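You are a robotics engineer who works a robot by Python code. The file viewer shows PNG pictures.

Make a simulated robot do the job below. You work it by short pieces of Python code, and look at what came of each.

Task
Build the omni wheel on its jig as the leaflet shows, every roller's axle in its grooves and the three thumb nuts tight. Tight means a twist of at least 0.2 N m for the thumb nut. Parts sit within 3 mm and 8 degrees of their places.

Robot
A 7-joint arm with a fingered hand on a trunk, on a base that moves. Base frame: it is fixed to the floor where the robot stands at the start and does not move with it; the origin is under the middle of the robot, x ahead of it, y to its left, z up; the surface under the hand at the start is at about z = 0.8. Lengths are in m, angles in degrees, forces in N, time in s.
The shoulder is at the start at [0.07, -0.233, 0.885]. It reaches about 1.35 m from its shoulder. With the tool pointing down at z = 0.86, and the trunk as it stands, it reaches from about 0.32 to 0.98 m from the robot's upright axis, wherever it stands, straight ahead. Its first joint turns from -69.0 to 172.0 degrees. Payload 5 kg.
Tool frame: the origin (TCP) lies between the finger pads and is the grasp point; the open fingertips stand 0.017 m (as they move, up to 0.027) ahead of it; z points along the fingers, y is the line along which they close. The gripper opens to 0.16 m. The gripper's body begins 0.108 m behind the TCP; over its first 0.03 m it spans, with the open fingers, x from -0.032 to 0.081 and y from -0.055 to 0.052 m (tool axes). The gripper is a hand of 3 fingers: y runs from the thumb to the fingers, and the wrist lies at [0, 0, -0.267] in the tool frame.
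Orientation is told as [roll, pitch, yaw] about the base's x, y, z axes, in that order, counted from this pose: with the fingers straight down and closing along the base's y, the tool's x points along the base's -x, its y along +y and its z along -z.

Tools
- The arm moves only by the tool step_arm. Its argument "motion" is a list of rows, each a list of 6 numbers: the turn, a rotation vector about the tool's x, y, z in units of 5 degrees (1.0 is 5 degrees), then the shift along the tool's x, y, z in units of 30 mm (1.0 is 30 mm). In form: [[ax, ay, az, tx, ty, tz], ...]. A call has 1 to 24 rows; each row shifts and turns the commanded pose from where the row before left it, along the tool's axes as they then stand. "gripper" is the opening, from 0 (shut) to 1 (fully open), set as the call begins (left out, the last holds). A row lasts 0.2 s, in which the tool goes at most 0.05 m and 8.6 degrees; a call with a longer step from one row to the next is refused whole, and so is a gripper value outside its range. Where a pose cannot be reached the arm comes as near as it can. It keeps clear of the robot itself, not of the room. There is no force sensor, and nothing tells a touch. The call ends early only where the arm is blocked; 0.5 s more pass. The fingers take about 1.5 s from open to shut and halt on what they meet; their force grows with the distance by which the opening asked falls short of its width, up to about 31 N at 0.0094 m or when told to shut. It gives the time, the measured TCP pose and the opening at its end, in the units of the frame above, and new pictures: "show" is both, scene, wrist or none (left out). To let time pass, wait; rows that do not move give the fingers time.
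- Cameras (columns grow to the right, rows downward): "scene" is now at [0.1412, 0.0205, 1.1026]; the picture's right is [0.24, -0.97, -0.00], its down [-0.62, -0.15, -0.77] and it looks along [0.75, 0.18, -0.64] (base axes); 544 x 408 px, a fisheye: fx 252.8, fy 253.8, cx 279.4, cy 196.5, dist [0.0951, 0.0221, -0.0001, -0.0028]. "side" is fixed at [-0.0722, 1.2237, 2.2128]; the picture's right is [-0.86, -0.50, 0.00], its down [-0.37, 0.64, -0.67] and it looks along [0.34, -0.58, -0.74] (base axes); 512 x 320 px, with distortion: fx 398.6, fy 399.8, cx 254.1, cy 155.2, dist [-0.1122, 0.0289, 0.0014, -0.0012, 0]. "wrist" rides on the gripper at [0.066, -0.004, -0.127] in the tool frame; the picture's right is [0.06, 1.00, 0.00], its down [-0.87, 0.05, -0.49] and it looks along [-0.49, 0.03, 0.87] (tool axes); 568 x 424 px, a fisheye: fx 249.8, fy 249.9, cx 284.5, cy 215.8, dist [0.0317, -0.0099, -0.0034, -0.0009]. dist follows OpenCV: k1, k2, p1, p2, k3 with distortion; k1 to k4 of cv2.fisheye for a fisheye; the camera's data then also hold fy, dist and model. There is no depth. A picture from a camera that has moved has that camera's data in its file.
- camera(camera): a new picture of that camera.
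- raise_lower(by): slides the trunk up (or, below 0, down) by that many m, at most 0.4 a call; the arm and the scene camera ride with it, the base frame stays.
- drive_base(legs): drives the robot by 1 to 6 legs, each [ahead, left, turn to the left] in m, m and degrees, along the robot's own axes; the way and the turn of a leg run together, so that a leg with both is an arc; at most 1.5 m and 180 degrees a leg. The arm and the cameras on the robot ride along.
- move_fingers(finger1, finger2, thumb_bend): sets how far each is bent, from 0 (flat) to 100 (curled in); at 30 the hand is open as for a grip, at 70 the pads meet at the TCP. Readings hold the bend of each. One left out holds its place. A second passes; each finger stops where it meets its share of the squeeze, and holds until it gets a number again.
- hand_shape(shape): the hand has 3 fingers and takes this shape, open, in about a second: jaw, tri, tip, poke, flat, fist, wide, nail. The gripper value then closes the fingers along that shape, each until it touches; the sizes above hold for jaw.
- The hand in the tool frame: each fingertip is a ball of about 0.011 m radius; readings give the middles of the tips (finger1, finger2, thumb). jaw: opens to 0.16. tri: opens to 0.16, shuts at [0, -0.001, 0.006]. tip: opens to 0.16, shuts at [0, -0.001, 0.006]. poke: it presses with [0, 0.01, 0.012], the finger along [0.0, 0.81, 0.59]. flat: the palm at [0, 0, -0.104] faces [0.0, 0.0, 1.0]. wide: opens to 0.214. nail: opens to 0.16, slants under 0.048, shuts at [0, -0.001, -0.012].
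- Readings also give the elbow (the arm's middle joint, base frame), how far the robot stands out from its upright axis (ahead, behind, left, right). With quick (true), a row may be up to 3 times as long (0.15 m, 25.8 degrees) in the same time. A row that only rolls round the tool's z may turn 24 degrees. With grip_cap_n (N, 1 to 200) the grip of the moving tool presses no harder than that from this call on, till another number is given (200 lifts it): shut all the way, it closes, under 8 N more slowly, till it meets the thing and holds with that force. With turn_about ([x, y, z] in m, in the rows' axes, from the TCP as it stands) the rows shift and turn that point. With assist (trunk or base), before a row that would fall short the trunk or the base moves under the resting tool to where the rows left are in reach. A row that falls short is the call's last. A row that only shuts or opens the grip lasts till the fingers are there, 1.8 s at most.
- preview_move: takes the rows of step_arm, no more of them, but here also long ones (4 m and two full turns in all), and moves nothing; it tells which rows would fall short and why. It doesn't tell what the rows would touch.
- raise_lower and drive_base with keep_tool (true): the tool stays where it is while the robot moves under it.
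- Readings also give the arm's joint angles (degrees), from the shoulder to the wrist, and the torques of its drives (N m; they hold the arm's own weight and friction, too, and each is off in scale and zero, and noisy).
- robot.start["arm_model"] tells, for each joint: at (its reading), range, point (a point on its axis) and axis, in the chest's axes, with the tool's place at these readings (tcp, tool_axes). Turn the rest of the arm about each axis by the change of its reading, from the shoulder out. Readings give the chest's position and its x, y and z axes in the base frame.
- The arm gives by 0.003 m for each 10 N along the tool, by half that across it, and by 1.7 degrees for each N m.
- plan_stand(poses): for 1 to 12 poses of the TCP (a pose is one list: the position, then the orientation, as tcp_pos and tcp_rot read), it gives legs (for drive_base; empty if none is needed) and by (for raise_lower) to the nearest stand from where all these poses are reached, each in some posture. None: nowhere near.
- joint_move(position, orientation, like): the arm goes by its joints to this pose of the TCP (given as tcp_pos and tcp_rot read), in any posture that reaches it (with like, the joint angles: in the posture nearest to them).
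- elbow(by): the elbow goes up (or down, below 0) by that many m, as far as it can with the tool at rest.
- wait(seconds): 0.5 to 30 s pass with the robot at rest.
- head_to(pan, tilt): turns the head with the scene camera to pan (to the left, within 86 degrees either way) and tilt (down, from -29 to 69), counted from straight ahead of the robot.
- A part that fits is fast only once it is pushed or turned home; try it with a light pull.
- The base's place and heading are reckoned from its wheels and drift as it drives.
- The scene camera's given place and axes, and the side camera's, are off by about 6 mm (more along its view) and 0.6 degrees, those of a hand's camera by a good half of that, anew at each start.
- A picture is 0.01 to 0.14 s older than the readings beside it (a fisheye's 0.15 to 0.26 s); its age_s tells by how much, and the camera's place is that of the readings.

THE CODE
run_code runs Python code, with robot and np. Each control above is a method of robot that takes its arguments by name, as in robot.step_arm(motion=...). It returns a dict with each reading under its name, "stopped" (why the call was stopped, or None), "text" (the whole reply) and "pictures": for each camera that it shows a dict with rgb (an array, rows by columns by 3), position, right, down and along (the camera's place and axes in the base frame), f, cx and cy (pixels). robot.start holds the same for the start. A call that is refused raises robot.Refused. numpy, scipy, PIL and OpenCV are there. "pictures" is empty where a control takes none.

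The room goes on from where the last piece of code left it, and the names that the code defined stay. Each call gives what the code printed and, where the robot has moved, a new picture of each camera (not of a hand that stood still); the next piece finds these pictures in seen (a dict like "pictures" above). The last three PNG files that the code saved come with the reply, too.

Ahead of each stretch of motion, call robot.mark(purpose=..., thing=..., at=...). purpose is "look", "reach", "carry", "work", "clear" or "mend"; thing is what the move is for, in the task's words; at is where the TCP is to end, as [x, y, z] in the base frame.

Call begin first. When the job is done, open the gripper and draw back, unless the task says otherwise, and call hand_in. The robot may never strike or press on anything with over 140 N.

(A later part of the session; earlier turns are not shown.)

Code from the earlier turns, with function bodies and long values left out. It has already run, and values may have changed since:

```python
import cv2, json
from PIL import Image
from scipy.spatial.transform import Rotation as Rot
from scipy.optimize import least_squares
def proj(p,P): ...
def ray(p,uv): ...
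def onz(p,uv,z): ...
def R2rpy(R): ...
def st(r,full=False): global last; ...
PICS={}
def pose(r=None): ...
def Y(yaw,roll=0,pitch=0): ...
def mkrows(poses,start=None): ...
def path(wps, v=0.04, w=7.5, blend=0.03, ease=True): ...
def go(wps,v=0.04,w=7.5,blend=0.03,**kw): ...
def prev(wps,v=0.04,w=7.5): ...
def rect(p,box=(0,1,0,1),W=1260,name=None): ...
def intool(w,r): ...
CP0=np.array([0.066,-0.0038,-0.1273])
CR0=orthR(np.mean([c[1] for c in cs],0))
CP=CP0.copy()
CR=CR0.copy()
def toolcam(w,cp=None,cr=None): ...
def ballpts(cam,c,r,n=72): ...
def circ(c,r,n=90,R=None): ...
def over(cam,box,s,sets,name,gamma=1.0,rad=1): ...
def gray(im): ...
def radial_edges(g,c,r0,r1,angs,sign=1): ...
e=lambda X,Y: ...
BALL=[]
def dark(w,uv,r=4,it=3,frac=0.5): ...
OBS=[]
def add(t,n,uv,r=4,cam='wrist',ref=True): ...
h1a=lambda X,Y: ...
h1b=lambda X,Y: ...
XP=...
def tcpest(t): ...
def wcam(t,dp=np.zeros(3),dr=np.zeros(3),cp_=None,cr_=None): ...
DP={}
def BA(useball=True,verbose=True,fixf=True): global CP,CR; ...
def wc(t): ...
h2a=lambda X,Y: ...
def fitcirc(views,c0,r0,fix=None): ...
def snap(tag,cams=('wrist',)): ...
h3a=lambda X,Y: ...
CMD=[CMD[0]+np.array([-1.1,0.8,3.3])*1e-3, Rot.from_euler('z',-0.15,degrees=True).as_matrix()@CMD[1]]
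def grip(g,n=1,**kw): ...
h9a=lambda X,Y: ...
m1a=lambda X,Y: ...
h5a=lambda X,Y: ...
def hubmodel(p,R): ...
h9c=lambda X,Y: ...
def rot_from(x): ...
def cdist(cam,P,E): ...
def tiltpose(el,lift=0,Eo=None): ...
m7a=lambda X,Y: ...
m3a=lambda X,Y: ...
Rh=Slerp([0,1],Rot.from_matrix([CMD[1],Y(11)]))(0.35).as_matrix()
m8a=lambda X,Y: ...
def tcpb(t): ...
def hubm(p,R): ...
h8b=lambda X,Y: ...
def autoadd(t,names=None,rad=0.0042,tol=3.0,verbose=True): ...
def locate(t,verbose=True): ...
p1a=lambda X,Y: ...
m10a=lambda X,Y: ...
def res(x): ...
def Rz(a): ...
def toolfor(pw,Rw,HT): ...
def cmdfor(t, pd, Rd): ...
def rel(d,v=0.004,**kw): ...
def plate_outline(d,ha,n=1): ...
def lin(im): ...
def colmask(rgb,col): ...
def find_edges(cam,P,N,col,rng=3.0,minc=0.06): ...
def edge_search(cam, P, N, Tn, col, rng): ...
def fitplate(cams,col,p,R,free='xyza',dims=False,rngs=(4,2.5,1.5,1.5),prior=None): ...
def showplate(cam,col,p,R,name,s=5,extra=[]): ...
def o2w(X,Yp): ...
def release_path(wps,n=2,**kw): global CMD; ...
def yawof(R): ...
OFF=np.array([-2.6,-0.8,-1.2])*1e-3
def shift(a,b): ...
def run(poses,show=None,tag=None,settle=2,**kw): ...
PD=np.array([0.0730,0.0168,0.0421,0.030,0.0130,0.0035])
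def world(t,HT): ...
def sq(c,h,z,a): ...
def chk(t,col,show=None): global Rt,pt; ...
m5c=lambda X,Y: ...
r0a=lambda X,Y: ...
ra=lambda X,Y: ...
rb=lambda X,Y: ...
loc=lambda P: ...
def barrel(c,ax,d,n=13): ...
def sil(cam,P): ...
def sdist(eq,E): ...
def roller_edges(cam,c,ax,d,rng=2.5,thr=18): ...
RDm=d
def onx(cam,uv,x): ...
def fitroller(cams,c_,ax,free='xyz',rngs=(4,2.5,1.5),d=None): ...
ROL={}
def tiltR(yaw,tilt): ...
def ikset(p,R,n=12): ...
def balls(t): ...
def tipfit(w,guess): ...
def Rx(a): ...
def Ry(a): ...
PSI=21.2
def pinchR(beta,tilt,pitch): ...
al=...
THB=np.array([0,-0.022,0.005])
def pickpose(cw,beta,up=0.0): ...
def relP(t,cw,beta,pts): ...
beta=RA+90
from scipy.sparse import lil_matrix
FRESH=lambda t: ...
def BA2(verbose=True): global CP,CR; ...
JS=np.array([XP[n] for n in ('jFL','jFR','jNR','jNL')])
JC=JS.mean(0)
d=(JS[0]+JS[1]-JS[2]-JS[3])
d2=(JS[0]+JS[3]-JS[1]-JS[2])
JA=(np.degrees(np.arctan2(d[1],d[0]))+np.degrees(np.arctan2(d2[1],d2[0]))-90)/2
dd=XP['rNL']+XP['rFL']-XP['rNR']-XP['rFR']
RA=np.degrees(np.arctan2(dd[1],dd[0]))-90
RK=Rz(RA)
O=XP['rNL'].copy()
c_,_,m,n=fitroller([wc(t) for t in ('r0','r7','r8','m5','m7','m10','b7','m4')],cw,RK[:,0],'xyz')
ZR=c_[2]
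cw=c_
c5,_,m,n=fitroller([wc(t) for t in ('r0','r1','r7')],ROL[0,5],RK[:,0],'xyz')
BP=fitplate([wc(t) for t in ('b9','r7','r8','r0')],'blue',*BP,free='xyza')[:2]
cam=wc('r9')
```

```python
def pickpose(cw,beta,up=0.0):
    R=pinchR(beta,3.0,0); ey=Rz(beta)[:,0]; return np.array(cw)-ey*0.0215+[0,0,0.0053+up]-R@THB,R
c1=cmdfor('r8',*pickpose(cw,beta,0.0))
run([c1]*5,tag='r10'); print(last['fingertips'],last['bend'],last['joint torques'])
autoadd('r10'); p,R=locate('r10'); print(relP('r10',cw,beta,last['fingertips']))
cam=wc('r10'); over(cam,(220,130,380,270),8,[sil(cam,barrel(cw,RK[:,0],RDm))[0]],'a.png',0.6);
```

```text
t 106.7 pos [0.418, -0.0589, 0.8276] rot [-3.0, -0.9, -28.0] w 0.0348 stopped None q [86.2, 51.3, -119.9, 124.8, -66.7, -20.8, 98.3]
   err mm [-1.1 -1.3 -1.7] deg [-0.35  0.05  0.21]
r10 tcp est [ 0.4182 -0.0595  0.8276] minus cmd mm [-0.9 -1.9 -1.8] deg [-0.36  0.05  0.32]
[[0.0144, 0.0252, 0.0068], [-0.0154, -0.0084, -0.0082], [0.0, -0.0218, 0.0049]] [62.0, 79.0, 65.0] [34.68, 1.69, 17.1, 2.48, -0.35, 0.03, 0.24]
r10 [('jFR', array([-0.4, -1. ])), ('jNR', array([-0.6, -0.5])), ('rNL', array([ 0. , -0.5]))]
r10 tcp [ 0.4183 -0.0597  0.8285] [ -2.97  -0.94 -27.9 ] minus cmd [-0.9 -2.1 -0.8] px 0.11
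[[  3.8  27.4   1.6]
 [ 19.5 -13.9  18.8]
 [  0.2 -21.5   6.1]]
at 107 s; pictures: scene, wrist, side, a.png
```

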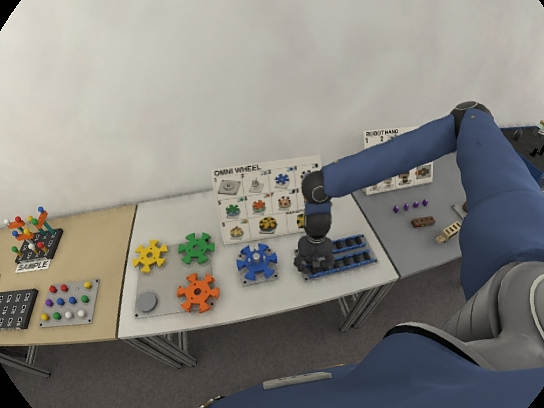

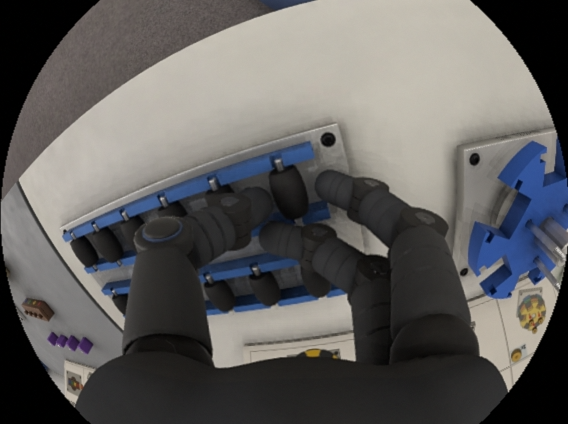

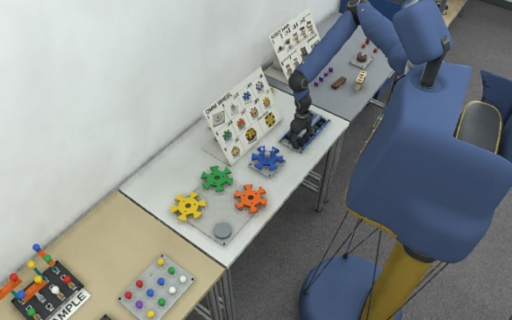

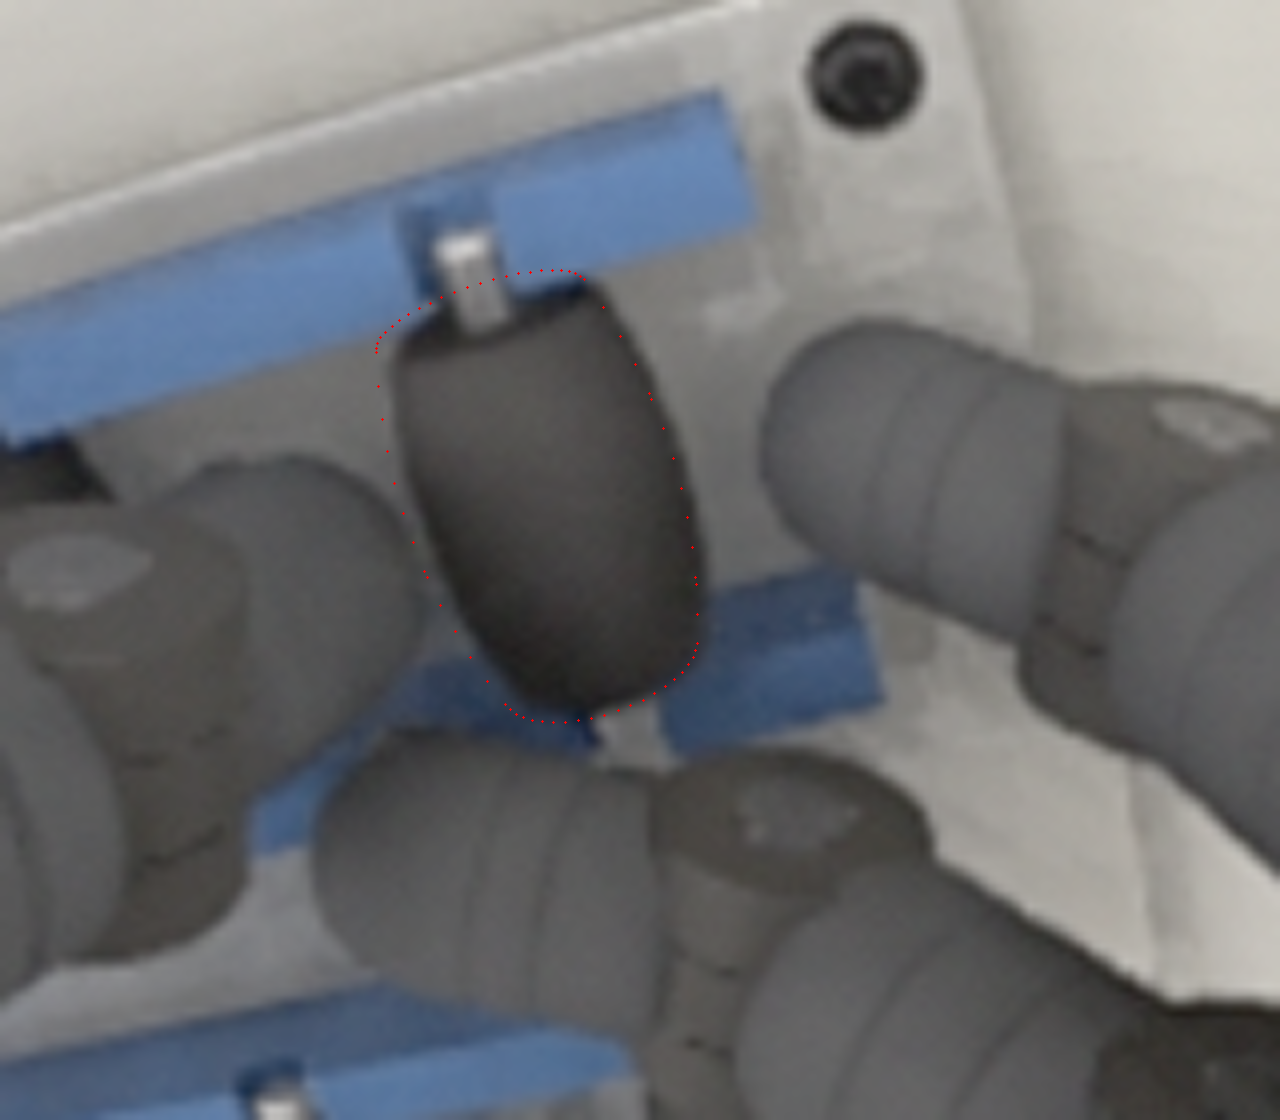

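```python
r=st(robot.move_fingers(finger1=70)); snap('r11'); print(last['fingertips'],last['bend'],last['joint torques'])
autoadd('r11'); p,R=locate('r11'); print(relP('r11',cw,beta,last['fingertips']))
cam=wc('r11'); over(cam,(220,130,380,270),8,[sil(cam,barrel(cw,RK[:,0],RDm))[0]],'a.png',0.6);
```

```text
t 108.0 pos [0.418, -0.0588, 0.8275] rot [-3.0, -0.9, -28.0] w 0.0262 stopped None q [86.2, 51.3, -119.9, 124.8, -66.7, -20.8, 98.3]
r11 tcp est [ 0.4182 -0.0594  0.8275] minus cmd mm [-0.9 -1.7 -1.8] deg [-0.35  0.05  0.31]
[[0.0146, 0.016, 0.0088], [-0.0154, -0.0084, -0.0082], [0.0007, -0.0229, 0.0047]] [67.0, 79.0, 65.0] [34.39, 2.08, 16.66, 2.76, -0.72, 0.01, 0.36]
r11 [('jFR', array([-0.2, -1. ])), ('jNR', array([-0.4, -0.6])), ('rNL', array([ 0.2, -0.6]))]
r11 tcp [ 0.4183 -0.0596  0.8284] [ -2.97  -0.93 -27.91] minus cmd [-0.8 -2.  -0.9] px 0.12
[[  0.3  18.8  -0.1]
 [ 19.5 -13.8  18.6]
 [ -0.8 -22.2   6.2]]
at 108 s; pictures: scene, wrist, side, a.png
```

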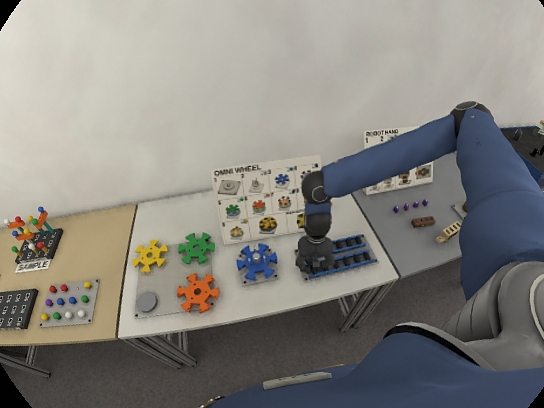

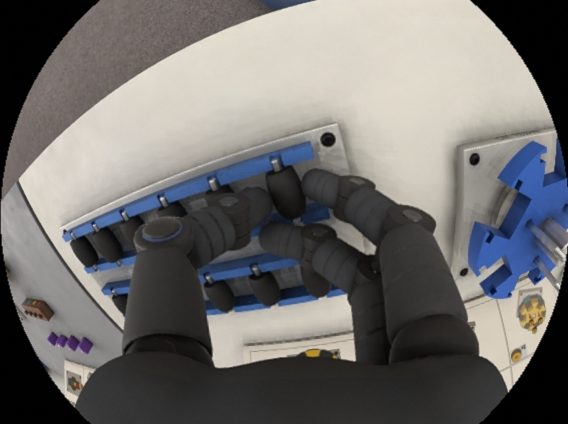

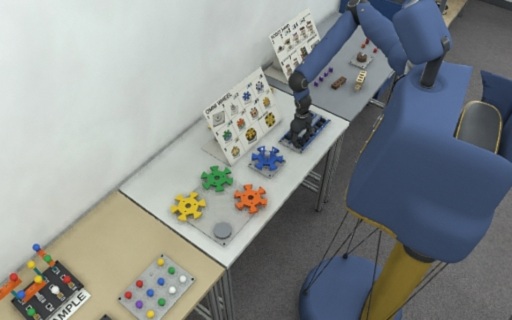

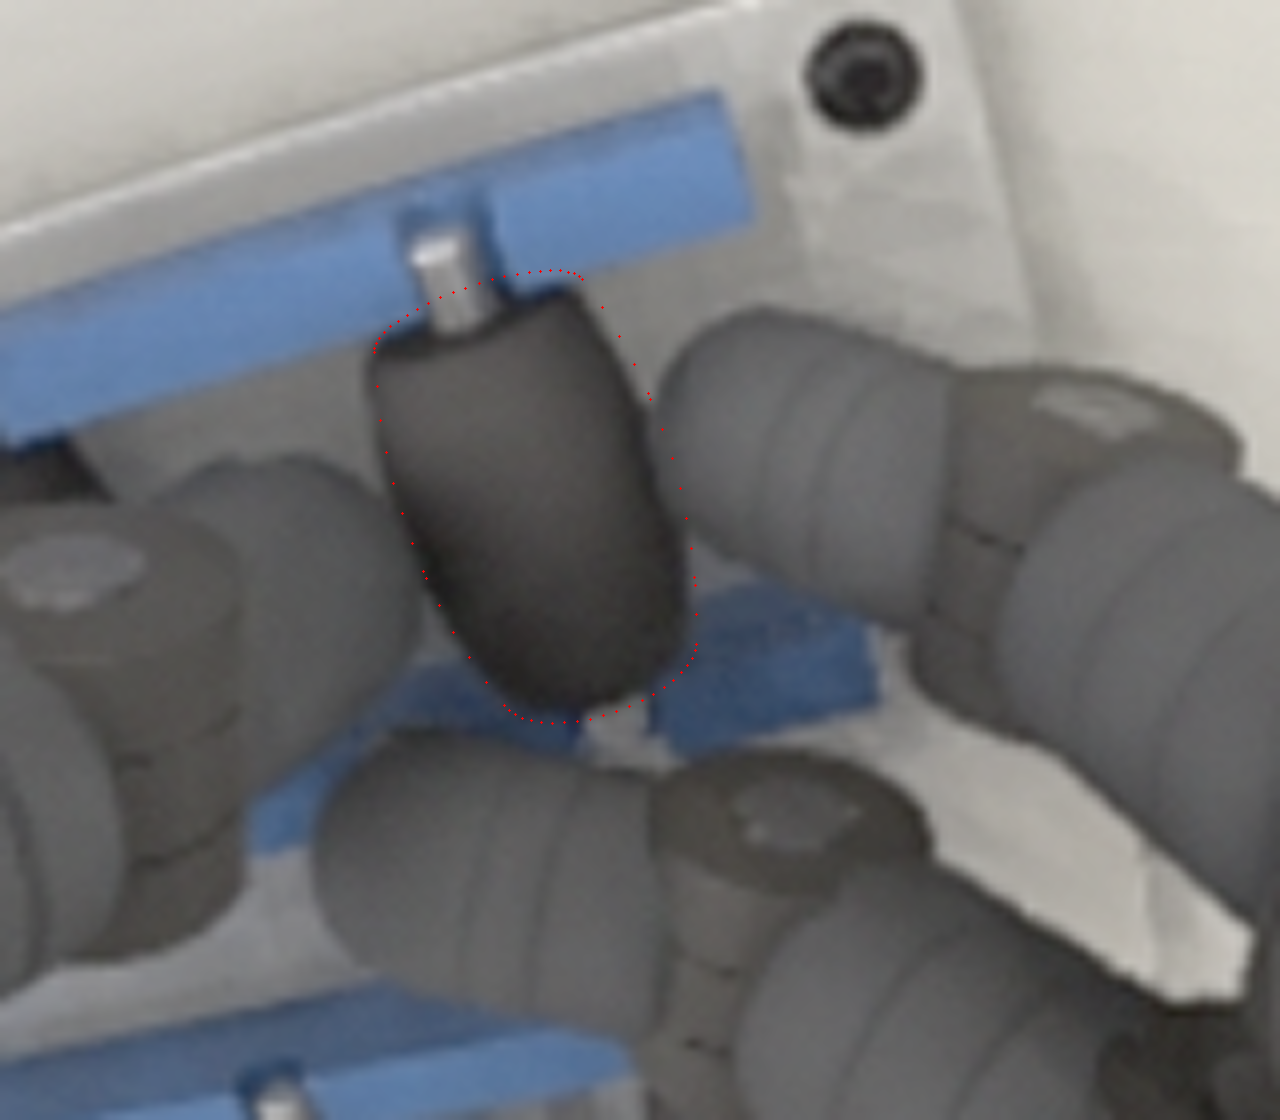

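```python
robot.mark(purpose='carry',thing='roller',at=[0.54,0.175,0.86])
rel([0,0,0.008],v=0.004,tag='r12',settle=4); print(last['fingertips'],last['bend'])
autoadd('r12'); p,R=locate('r12')
p11,R11=tcpb('r11'); ct=R11.T@(cw-Rz(beta)[:,0]*0.0008-p11); at=R11.T@RK[:,0]
def axlepts(c_,a_): return np.array([c_+a_*s for s in np.r_[np.linspace(-0.0227,-0.016,6),np.linspace(0.016,0.0227,6)]])
cam=toolcam(PICS['r12']['wrist']); over(cam,(220,130,380,270),8,[sil(cam,barrel(ct,at,RDm))[0],axlepts(ct,at)],'a.png',0.6); print(ct,at)
```

```text
t 109.7 pos [0.4175, -0.0591, 0.8362] rot [-2.8, -0.8, -27.9] w 0.0247 stopped None q [87.1, 51.4, -120.1, 125.4, -66.9, -20.3, 98.7]
   err mm [-1.6 -1.5 -1.1] deg [-0.13  0.05  0.31]
r12 tcp est [ 0.4179 -0.0594  0.8362] minus cmd mm [-1.2 -1.7 -1.1] deg [-0.16  0.03  0.32]
[[0.0153, 0.0136, 0.0082], [-0.0154, -0.0084, -0.0082], [0.001, -0.0226, 0.0055]] [68.0, 79.0, 65.0]
r12 [('jFR', array([ 0.5, -0.3])), ('jNR', array([ 0.6, -0.3])), ('rNL', array([ 0.4, -0.6]))]
r12 tcp [ 0.4182 -0.0597  0.836 ] [ -2.83  -0.86 -27.89] minus cmd [-1.  -2.1 -1.4] px 0.16
[ 0.0078 -0.0024  0.0098] [-0.9318  0.363  -0.0036]
at 110 s; pictures: scene, wrist, side, a.png
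```

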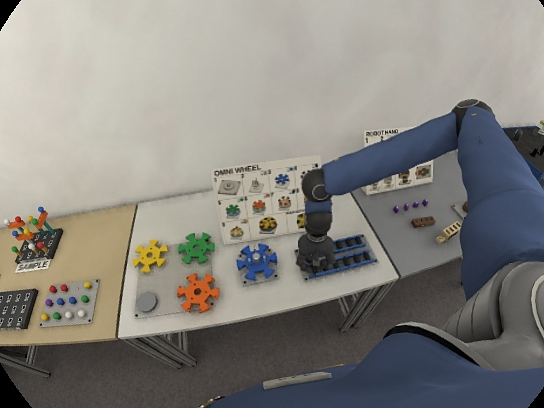

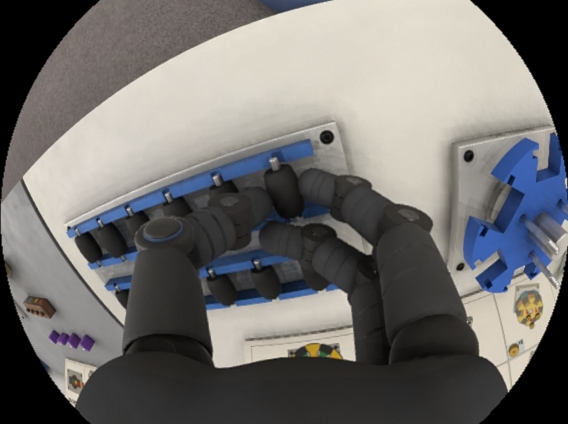

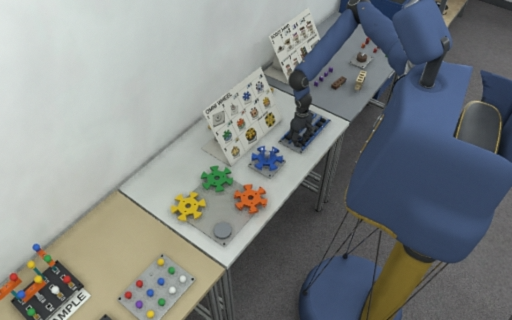

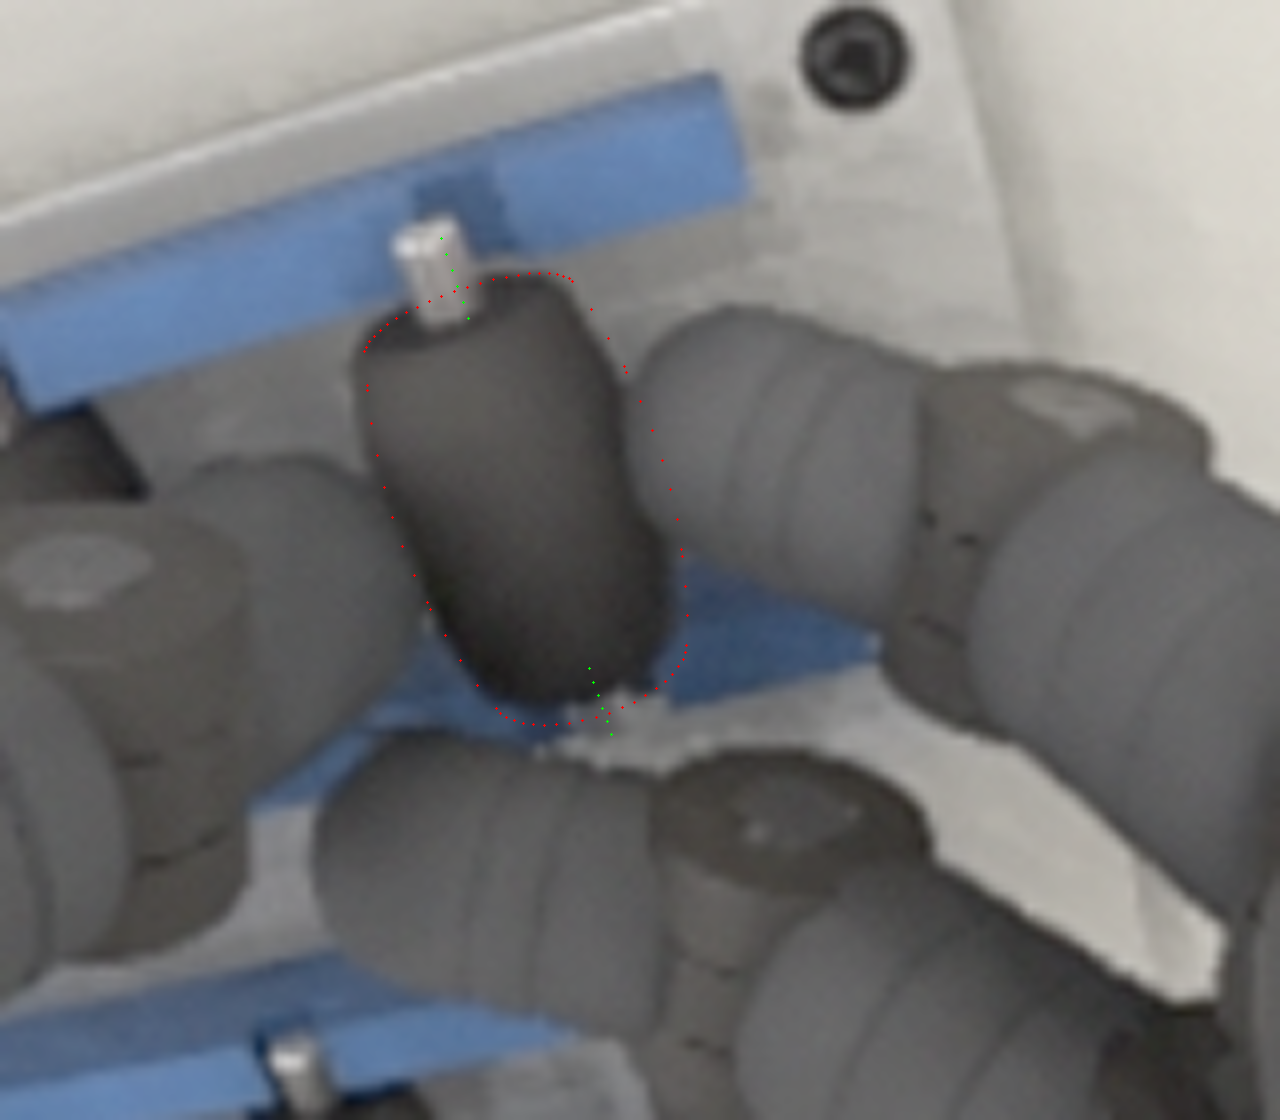

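```python
r=st(robot.wait(seconds=2.0)); snap('r13'); print(last['fingertips'])
a_=PICS['r12']['wrist']['rgb'][150:225,255:310]; b_=PICS['r13']['wrist']['rgb'][150:225,255:310]
print(cv2.phaseCorrelate(gray(a_)[0:30],gray(b_)[0:30]),np.abs(a_.astype(int)-b_).mean())
f=lambda x:cv2.resize((255*(x/255.)**0.6).astype(np.uint8),None,fx=12,fy=12,interpolation=cv2.INTER_CUBIC)
Image.fromarray(np.hstack([f(a_),f(b_)])).save('a.png')
```

```text
t 111.7 pos [0.4175, -0.059, 0.8362] rot [-2.8, -0.8, -27.9] w 0.0247 stopped None q [87.1, 51.4, -120.1, 125.4, -66.9, -20.3, 98.7]
r13 tcp est [ 0.4179 -0.0593  0.8362] minus cmd mm [-1.2 -1.6 -1.1] deg [-0.16  0.03  0.32]
[[0.0153, 0.0136, 0.0082], [-0.0154, -0.0084, -0.0082], [0.001, -0.0226, 0.0055]]
((0.010938639132575645, -0.008942824552400808), 0.9865558292686183) 1.2128484848484848
at 112 s; pictures: scene, wrist, side, a.png
```

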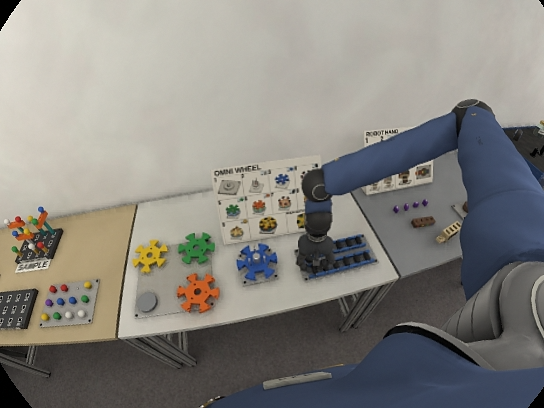

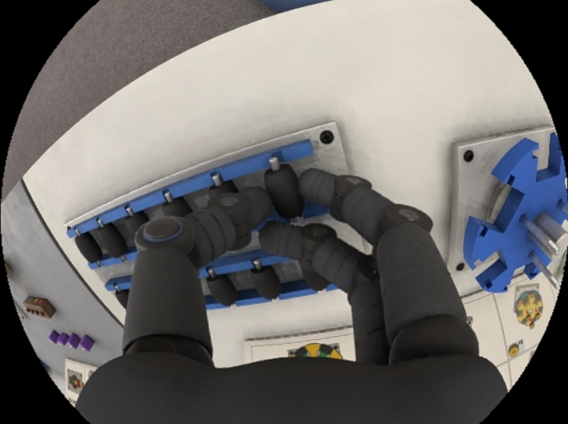

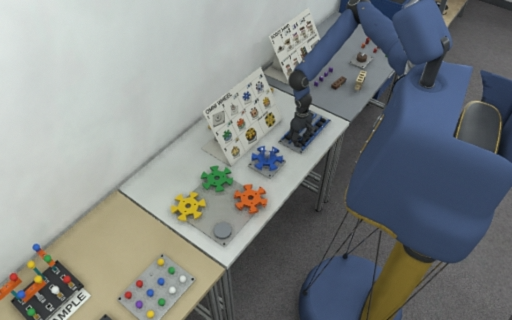

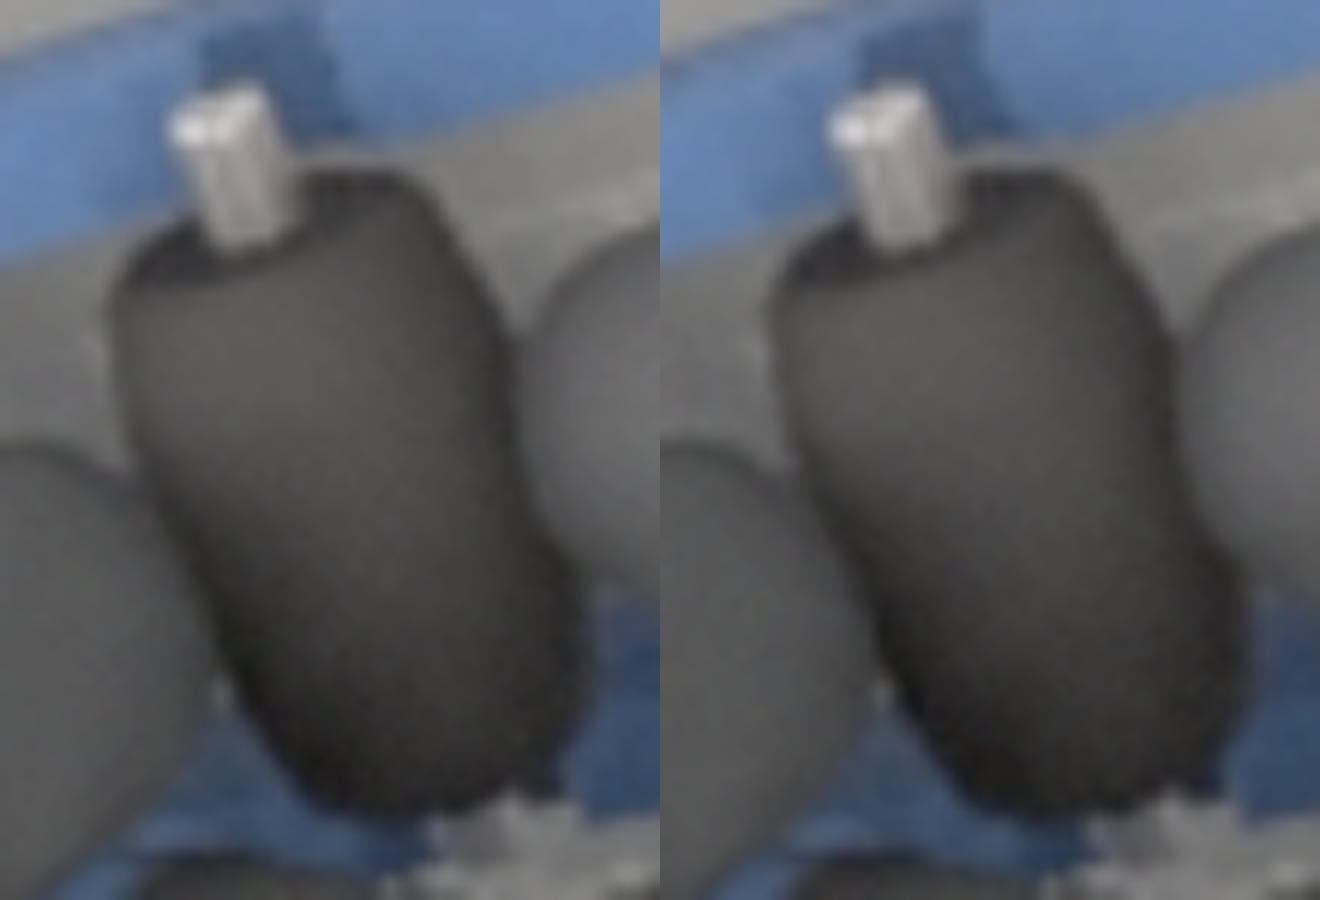

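```python
print(PSI,THB,CP,CR,RDm,list(PICS.keys())[-8:])
cam=toolcam(PICS['r13']['wrist'])
print(ct,at)
c2,a2,med,n=fitroller([cam],ct,at,free='xy')
print(c2,a2,med,n)
c3,a3,med,n=fitroller([cam],c2,a2,free='xyz')
print(c3,a3,med,n)
box=(225,110,335,200)
im1=over(cam,box,9,[],None,gamma=0.6)
im2=over(cam,box,9,[barrel(c3,a3,RDm)[::3],axlepts(c3,a3)],None,gamma=0.6)
Image.fromarray(im1).save('a.png');Image.fromarray(im2).save('b.png')
Image.fromarray(PICS['r13']['wrist']['rgb']).resize((1136,848)).save('c.png')
```

```text
21.2 [ 0.    -0.022  0.005] [ 0.0718 -0.0072 -0.1363] [[ 0.0647  0.9979  0.0015]
 [-0.8712  0.0572 -0.4875]
 [-0.4866  0.0303  0.8731]] [0.0109 0.0085 0.016 ] ['r6', 'r7', 'r8', 'r9', 'r10', 'r11', 'r12', 'r13']
[ 0.0078 -0.0024  0.0098] [-0.9318  0.363  -0.0036]
[ 0.0081 -0.0033  0.0098] [-0.9318  0.363  -0.0036] 0.4280328193066367 58
[ 0.0072 -0.0033  0.0127] [-0.9318  0.363  -0.0036] 0.2753482706912962 57
at 112 s; pictures: a.png, b.png, c.png
```

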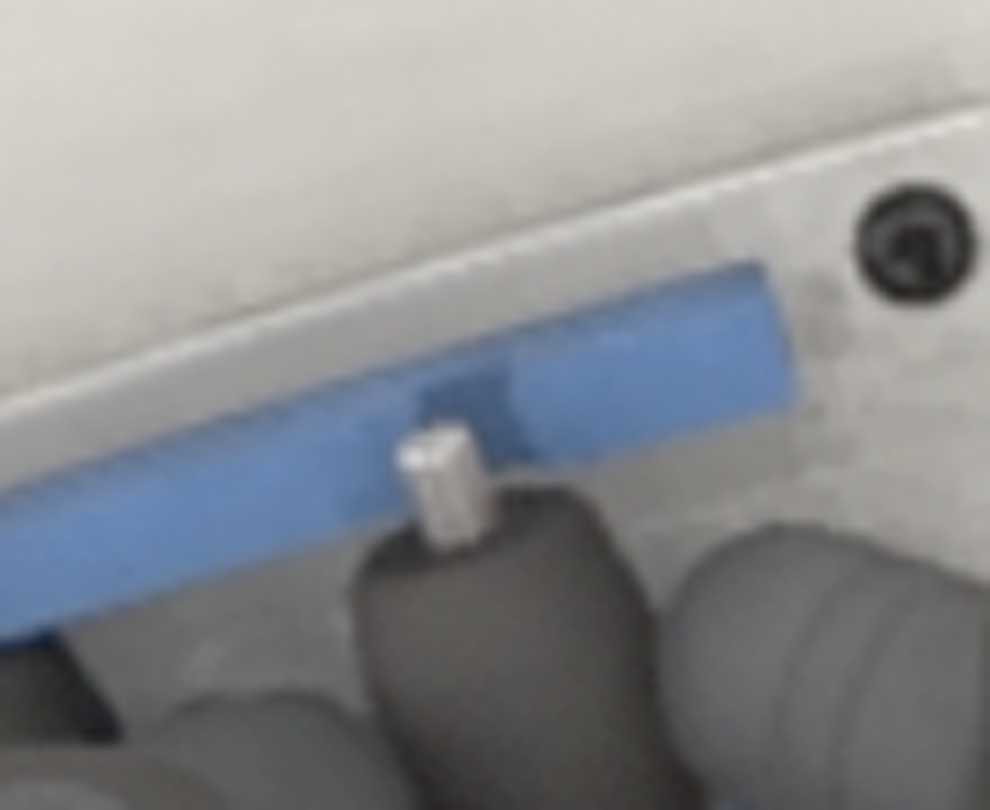

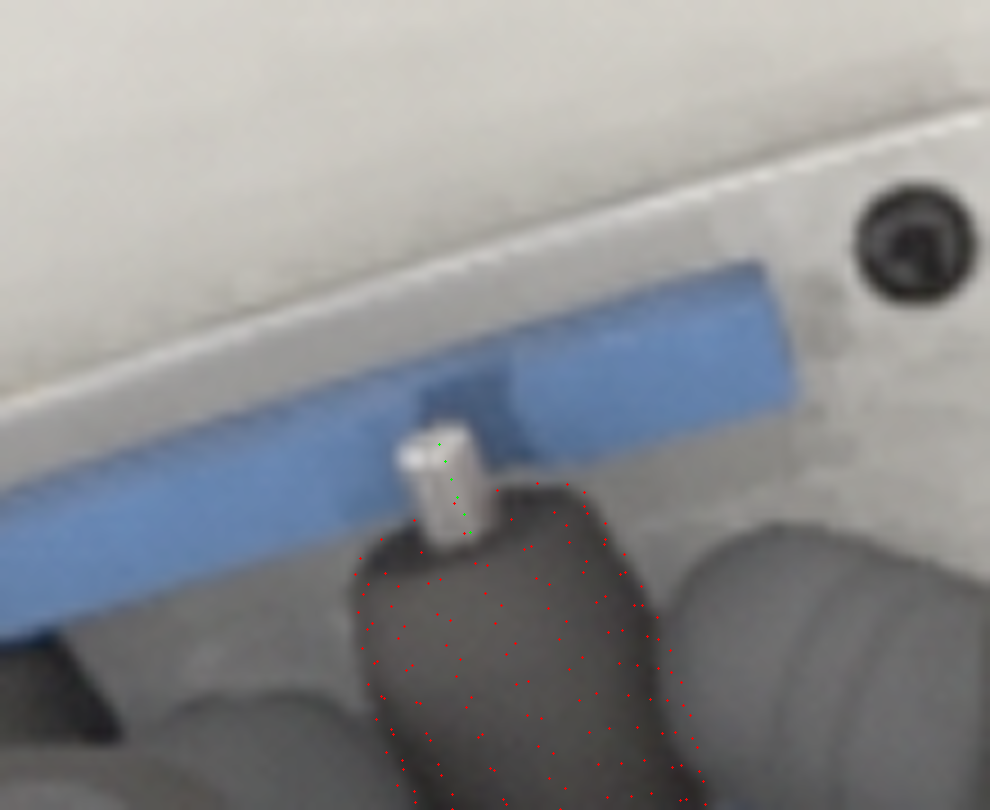

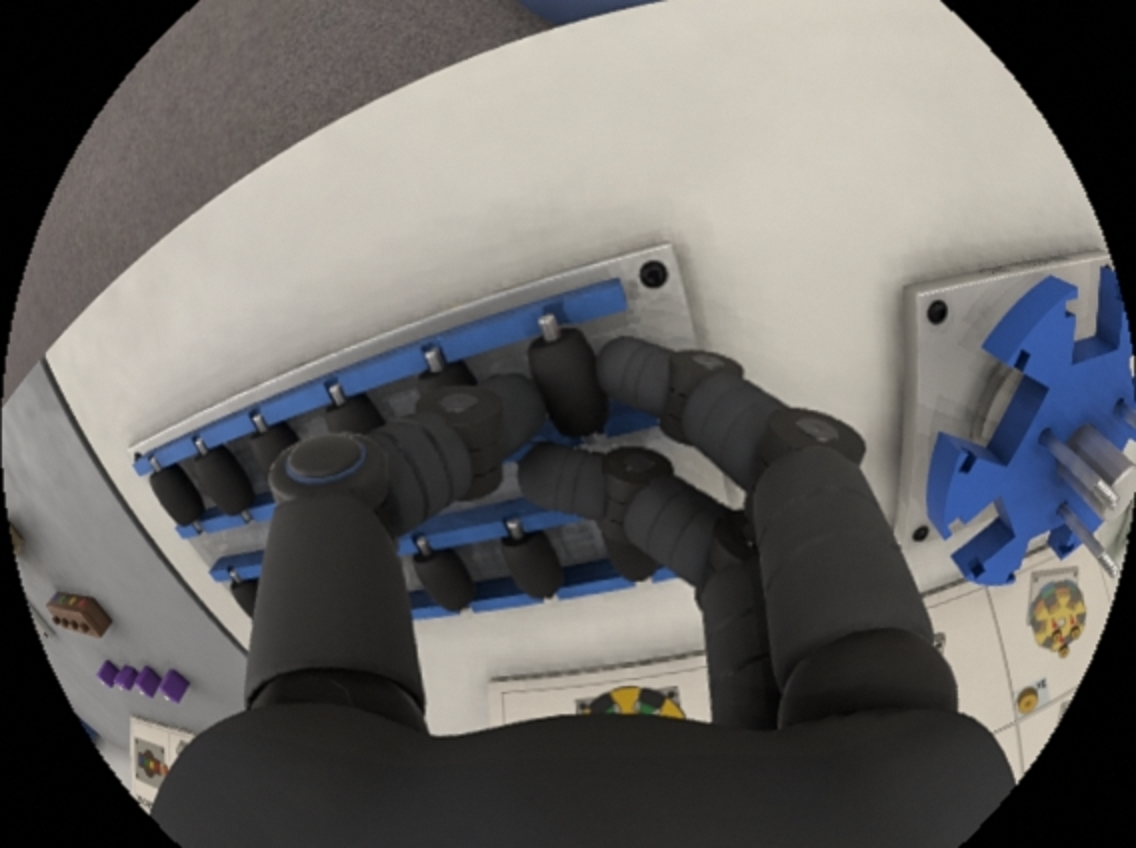

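```python
ims=[]
box=(240,135,325,235)
for t in ['r9','r10','r11','r12','r13']:
    cam=toolcam(PICS[t]['wrist']); p,R=tcpb(t)
    cw=ROL[0,0]; ci=R.T@(cw-p)
    c3,a3,med,n=fitroller([cam],ct if t>='r11' and t!='r9' else ci,at,free='xyz')
    c4,a4,med4,n4=fitroller([cam],c3,a3,free='xyzab')
    print(t,'tcp',np.round(p,4),'rack->tool',np.round(ci*1e3,1),'fit',np.round(c3*1e3,1),round(med,2),n,'|',np.round(c4*1e3,1),np.round(a4,3),round(med4,2),PICS[t]['r']['fingertips'])
    ims.append(over(cam,box,5,[],None,gamma=0.55))
Image.fromarray(np.vstack([np.hstack(ims[:3]),np.hstack(ims[3:]+[ims[0]*0])])).save('a.png')
```

```text
r9 tcp [ 0.4181 -0.0593  0.8283] rack->tool [ 7.9 -1.7  9.6] fit [ 7.  -0.9 11.8] 0.25 71 | [ 7.3 -1.  11.5] [-0.917  0.382 -0.116] 0.19 [[0.0144, 0.0252, 0.0068], [-0.0154, -0.0084, -0.0082], [0.0, -0.0218, 0.0049]]
r10 tcp [ 0.4183 -0.0597  0.8285] rack->tool [ 8.  -1.8  9.9] fit [ 7.3 -0.5 11.7] 0.2 74 | [ 7.3 -0.5 11.9] [-0.929  0.368 -0.038] 0.21 [[0.0144, 0.0252, 0.0068], [-0.0154, -0.0084, -0.0082], [0.0, -0.0218, 0.0049]]
r11 tcp [ 0.4183 -0.0596  0.8284] rack->tool [ 8.  -1.9  9.7] fit [ 6.6 -2.1 12.8] 0.3 64 | [ 7.5 -2.1 10.3] [-0.918  0.362  0.163] 0.24 [[0.0146, 0.016, 0.0088], [-0.0154, -0.0084, -0.0082], [0.0007, -0.0229, 0.0047]]
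r12 tcp [ 0.4182 -0.0597  0.836 ] rack->tool [ 8.1 -1.4 17.3] fit [ 7.2 -3.3 12.6] 0.33 58 | [ 7.5 -3.4 12.2] [-0.92   0.387 -0.056] 0.34 [[0.0153, 0.0136, 0.0082], [-0.0154, -0.0084, -0.0082], [0.001, -0.0226, 0.0055]]
r13 tcp [ 0.4179 -0.0593  0.8362] rack->tool [ 7.6 -1.7 17.6] fit [ 7.2 -3.3 12.7] 0.27 57 | [ 7.4 -3.3 12.3] [-0.923  0.383 -0.021] 0.33 [[0.0153, 0.0136, 0.0082], [-0.0154, -0.0084, -0.0082], [0.001, -0.0226, 0.0055]]
at 112 s; pictures: a.png
```

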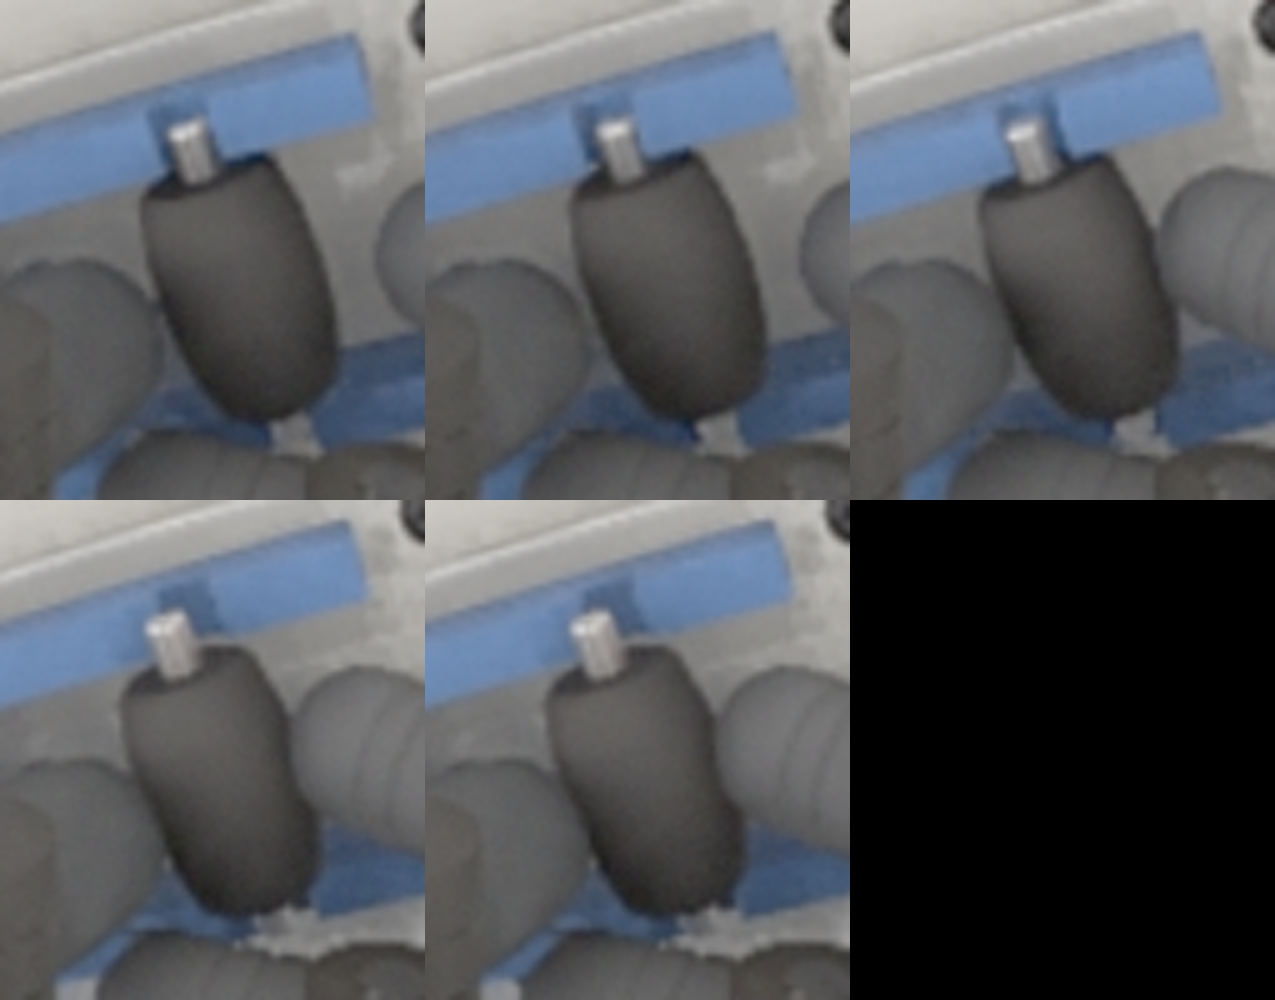

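```python
ct=np.array([0.0079,-0.0034,0.0104]); at=np.array([-0.929,0.369,-0.01]); at/=np.linalg.norm(at)
RG=0.0638
PLT={'blue':(np.array(BP,float),-7.2)}
def groove(col,al):
    c,_=PLT[col]; B=Rz(al); return c+B[:,0]*RG+[0,0,-0.003],B
def align(a,b):
    v=np.cross(a,b); s=np.linalg.norm(v); return Rot.from_rotvec(v/s*np.arcsin(s)).as_matrix() if s>1e-9 else np.eye(3)
def placepose(col,al,tilt,d=(0,0,0),c_=None,a_=None):
    c_=ct if c_ is None else c_; a_=at if a_ is None else a_
    g,B=groove(col,al); R=pinchR(al,tilt,0); aw=R@a_; t_=B[:,1]*np.sign(aw@B[:,1]); R=align(aw,t_)@R
    return g+B@np.array(d,float)-R@c_,R
print(BP)
for al in (52.8,112.8,172.8):
    p,R=placepose('blue',al,30); g,B=groove('blue',al)
    print(al,p,np.round(R2rpy(R),1),np.round((np.array(last['fingertips'])@R.T+p-g)@B*1e3,1).tolist())
al=172.8
ph,Rh=placepose('blue',al,30,(0,0,0.018)); p1,_=placepose('blue',al,30,(0.008,0,0.05))
wps=[(CMD[0]+[0,0,0.05],CMD[1]),(p1-OFF,Rh),(ph-OFF,Rh)]
prev(wps)
print(OFF)
```

```text
Traceback (most recent call last):
  File "code85", line 3, in <module>
    PLT={'blue':(np.array(BP,float),-7.2)}
                 ~~~~~~~~^^^^^^^^^^
ValueError: setting an array element with a sequence. The requested array has an inhomogeneous shape after 2 dimensions. The detected shape was (2, 3) + inhomogeneous part.
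at 112 s; pictures: none, as the robot has not moved
```

```python
print(BP, Rot.from_matrix(BP[1]).as_euler('xyz',degrees=True))
PLT={'blue':(np.array(BP[0],float),-7.1)}
def groove(col,al):
    c,_=PLT[col]; B=Rz(al); return c+B[:,0]*RG+[0,0,-0.003],B
def align(a,b):
    v=np.cross(a,b); s=np.linalg.norm(v); return Rot.from_rotvec(v/s*np.arcsin(s)).as_matrix() if s>1e-9 else np.eye(3)
def placepose(col,al,tilt,d=(0,0,0),c_=None,a_=None):
    c_=ct if c_ is None else c_; a_=at if a_ is None else a_
    g,B=groove(col,al); R=pinchR(al,tilt,0); aw=R@a_; t_=B[:,1]*np.sign(aw@B[:,1]); R=align(aw,t_)@R
    return g+B@np.array(d,float)-R@c_,R
for al in (52.9,112.9,172.9):
    p,R=placepose('blue',al,30); g,B=groove('blue',al)
    print(al,p,np.round(R2rpy(R),1),np.round((np.array(last['fingertips'])@R.T+p-g)@B*1e3,1).tolist())
al=172.9
ph,Rh=placepose('blue',al,30,(0,0,0.018)); p1,_=placepose('blue',al,30,(0.008,0,0.05))
wps=[(CMD[0]+[0,0,0.05],CMD[1]),(p1-OFF,Rh),(ph-OFF,Rh)]
prev(wps)
print(OFF,last['joint angles'])
for al in (52.9,112.9,172.9,232.9,292.9,352.9,22.9,82.9,142.9,202.9,262.9,322.9):
    qs=ikset(*placepose('blue',al,30)); print(al,len(qs),np.round(qs[0]) if qs else None,np.round(qs[-1]) if qs else None)
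```

```text
(array([0.4998, 0.1256, 0.8507]), array([[ 0.9926,  0.1212, -0.0008],
       [-0.1212,  0.9926,  0.0027],
       [ 0.0012, -0.0026,  1.    ]])) [-0.1477 -0.0659 -6.9626]
52.9 [0.5485 0.1755 0.8565] [-28.4 -10.2 -56.3] [[17.2, 0.6, -7.4], [-2.3, -20.0, 22.6], [-15.2, 0.6, 14.4]]
112.9 [0.4809 0.1927 0.8565] [-28.4 -10.2   3.7] [[17.2, 0.6, -7.4], [-2.3, -20.0, 22.6], [-15.2, 0.6, 14.4]]
172.9 [0.4322 0.1427 0.8565] [-28.4 -10.2  63.7] [[17.2, 0.6, -7.4], [-2.3, -20.0, 22.6], [-15.2, 0.6, 14.4]]
every row is in reach
fingertips at the last pose, as now bent (base frame): [[0.419, 0.135, 0.858], [0.441, 0.152, 0.888], [0.451, 0.132, 0.88]]
[-0.0026 -0.0008 -0.0012] [87.1, 51.4, -120.1, 125.4, -66.9, -20.3, 98.7]
52.9 5 [  91.    5. -125.   86.  -82.   18.  136.] [ 102.   -6. -146.   90.  -58.   32.  145.]
112.9 5 [  94.   -2. -129.  110.  -82.  -10.  111.] [ 107.  -16. -146.  112.  -58.   -0.  117.]
172.9 4 [  88.   13. -131.  132.  -82.  -52.   67.] [  99.    0. -145.  133.  -64.  -49.   70.]
232.9 11 [  9.  41. -22. 129. -82. -40. -83.] [  88.   55. -131.  130.  -22.  -31.  -71.]
292.9 11 [  45.   48.  -56.  104.  -82.   -1. -136.] [ 103.   39. -146.  109.  -22.   19. -116.]
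352.9 7 [  82.   26. -107.   83.  -82.   22.  174.] [ 100.   16. -143.   89.  -46.   40. -170.]
22.9 6 [  88.   13. -120.   81.  -82.   24.  153.] [ 101.    3. -146.   86.  -52.   40.  166.]
82.9 5 [  93.   -0. -127.   97.  -82.    6.  123.] [ 105.  -12. -146.  100.  -58.   18.  130.]
142.9 4 [  93.   -1. -132.  123.  -82.  -29.   97.] [ 103.  -12. -144.  124.  -64.  -24.  100.]
202.9 10 [ 25.  44. -50. 134. -82. -62. -33.] [  93.   36. -141.  135.  -28.  -56.  -19.]
262.9 11 [  22.   47.  -31.  117.  -82.  -18. -110.] [  98.   52. -139.  121.  -22.   -4.  -95.]
322.9 9 [  68.   40.  -85.   92.  -82.   13. -161.] [ 101.   29. -143.   97.  -34.   33. -143.]
at 112 s; pictures: scene, wrist, side
```

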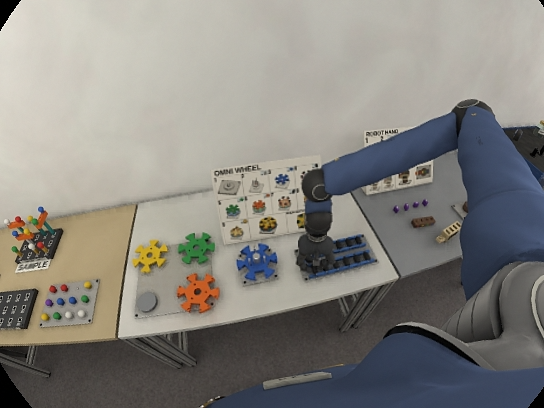

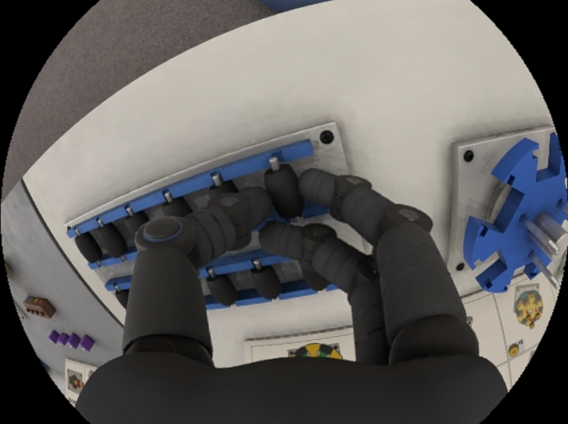

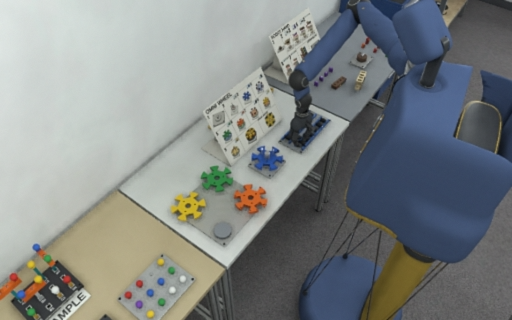

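```python
robot.mark(purpose='carry',thing='roller to the near notch of the blue plate',at=[float(v) for v in placepose('blue',al,30)[0]])
wps=[(CMD[0]+[0,0,0.055],CMD[1]),(p1-OFF,Rh),(ph-OFF,Rh)]
go(wps,v=0.025,w=7.5,blend=0.03,tag='q1')
print(last['fingertips'])
autoadd('q1'); locate('q1')
g,B=groove('blue',al)
def grooves(col,al,dz=0):
    g,B=groove(col,al); P=[]
    for sg in (1,-1):
        for y in np.linspace(0.0168,0.0235,5): P+=[[0.003,sg*y,0.003+dz],[-0.003,sg*y,0.003+dz]]
        for x in np.linspace(-0.003,0.003,5): P+=[[x,sg*0.0235,0.003+dz]]
    return np.array(P)@B.T+g
p,R=tcpb('q1'); P,_=plate_outline(PD,0,2)
over(wc('q1'),(170,100,370,290),6,[P@Rz(-7.1).T+PLT['blue'][0],grooves('blue',al),axlepts(ct,at)@R.T+p],'a.png',0.7,rad=2)
```

```text
t 115.7 pos [0.433, 0.1428, 0.8735] rot [-28.7, -10.2, 64.1] w 0.0246 stopped None q [95.3, 6.2, -138.7, 133.8, -73.5, -50.0, 69.6]
   err mm [-1.8 -0.7 -2.2] deg [-0.11 -0.3   0.38]
q1 tcp est [0.4331 0.1426 0.8742] minus cmd mm [-1.8 -0.9 -1.5] deg [-0.1  -0.25  0.39]
[[0.0153, 0.0136, 0.0082], [-0.0154, -0.0084, -0.0082], [0.001, -0.0226, 0.0055]]
q1 [('jNR', array([-0.6,  0.6])), ('rFL', array([-0.4,  0.5]))]
q1 tcp [0.4326 0.1424 0.8739] [-28.65 -10.19  64.08] minus cmd [-2.2 -1.2 -1.8] px 0.01
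at 116 s; pictures: scene, wrist, side, a.png
```

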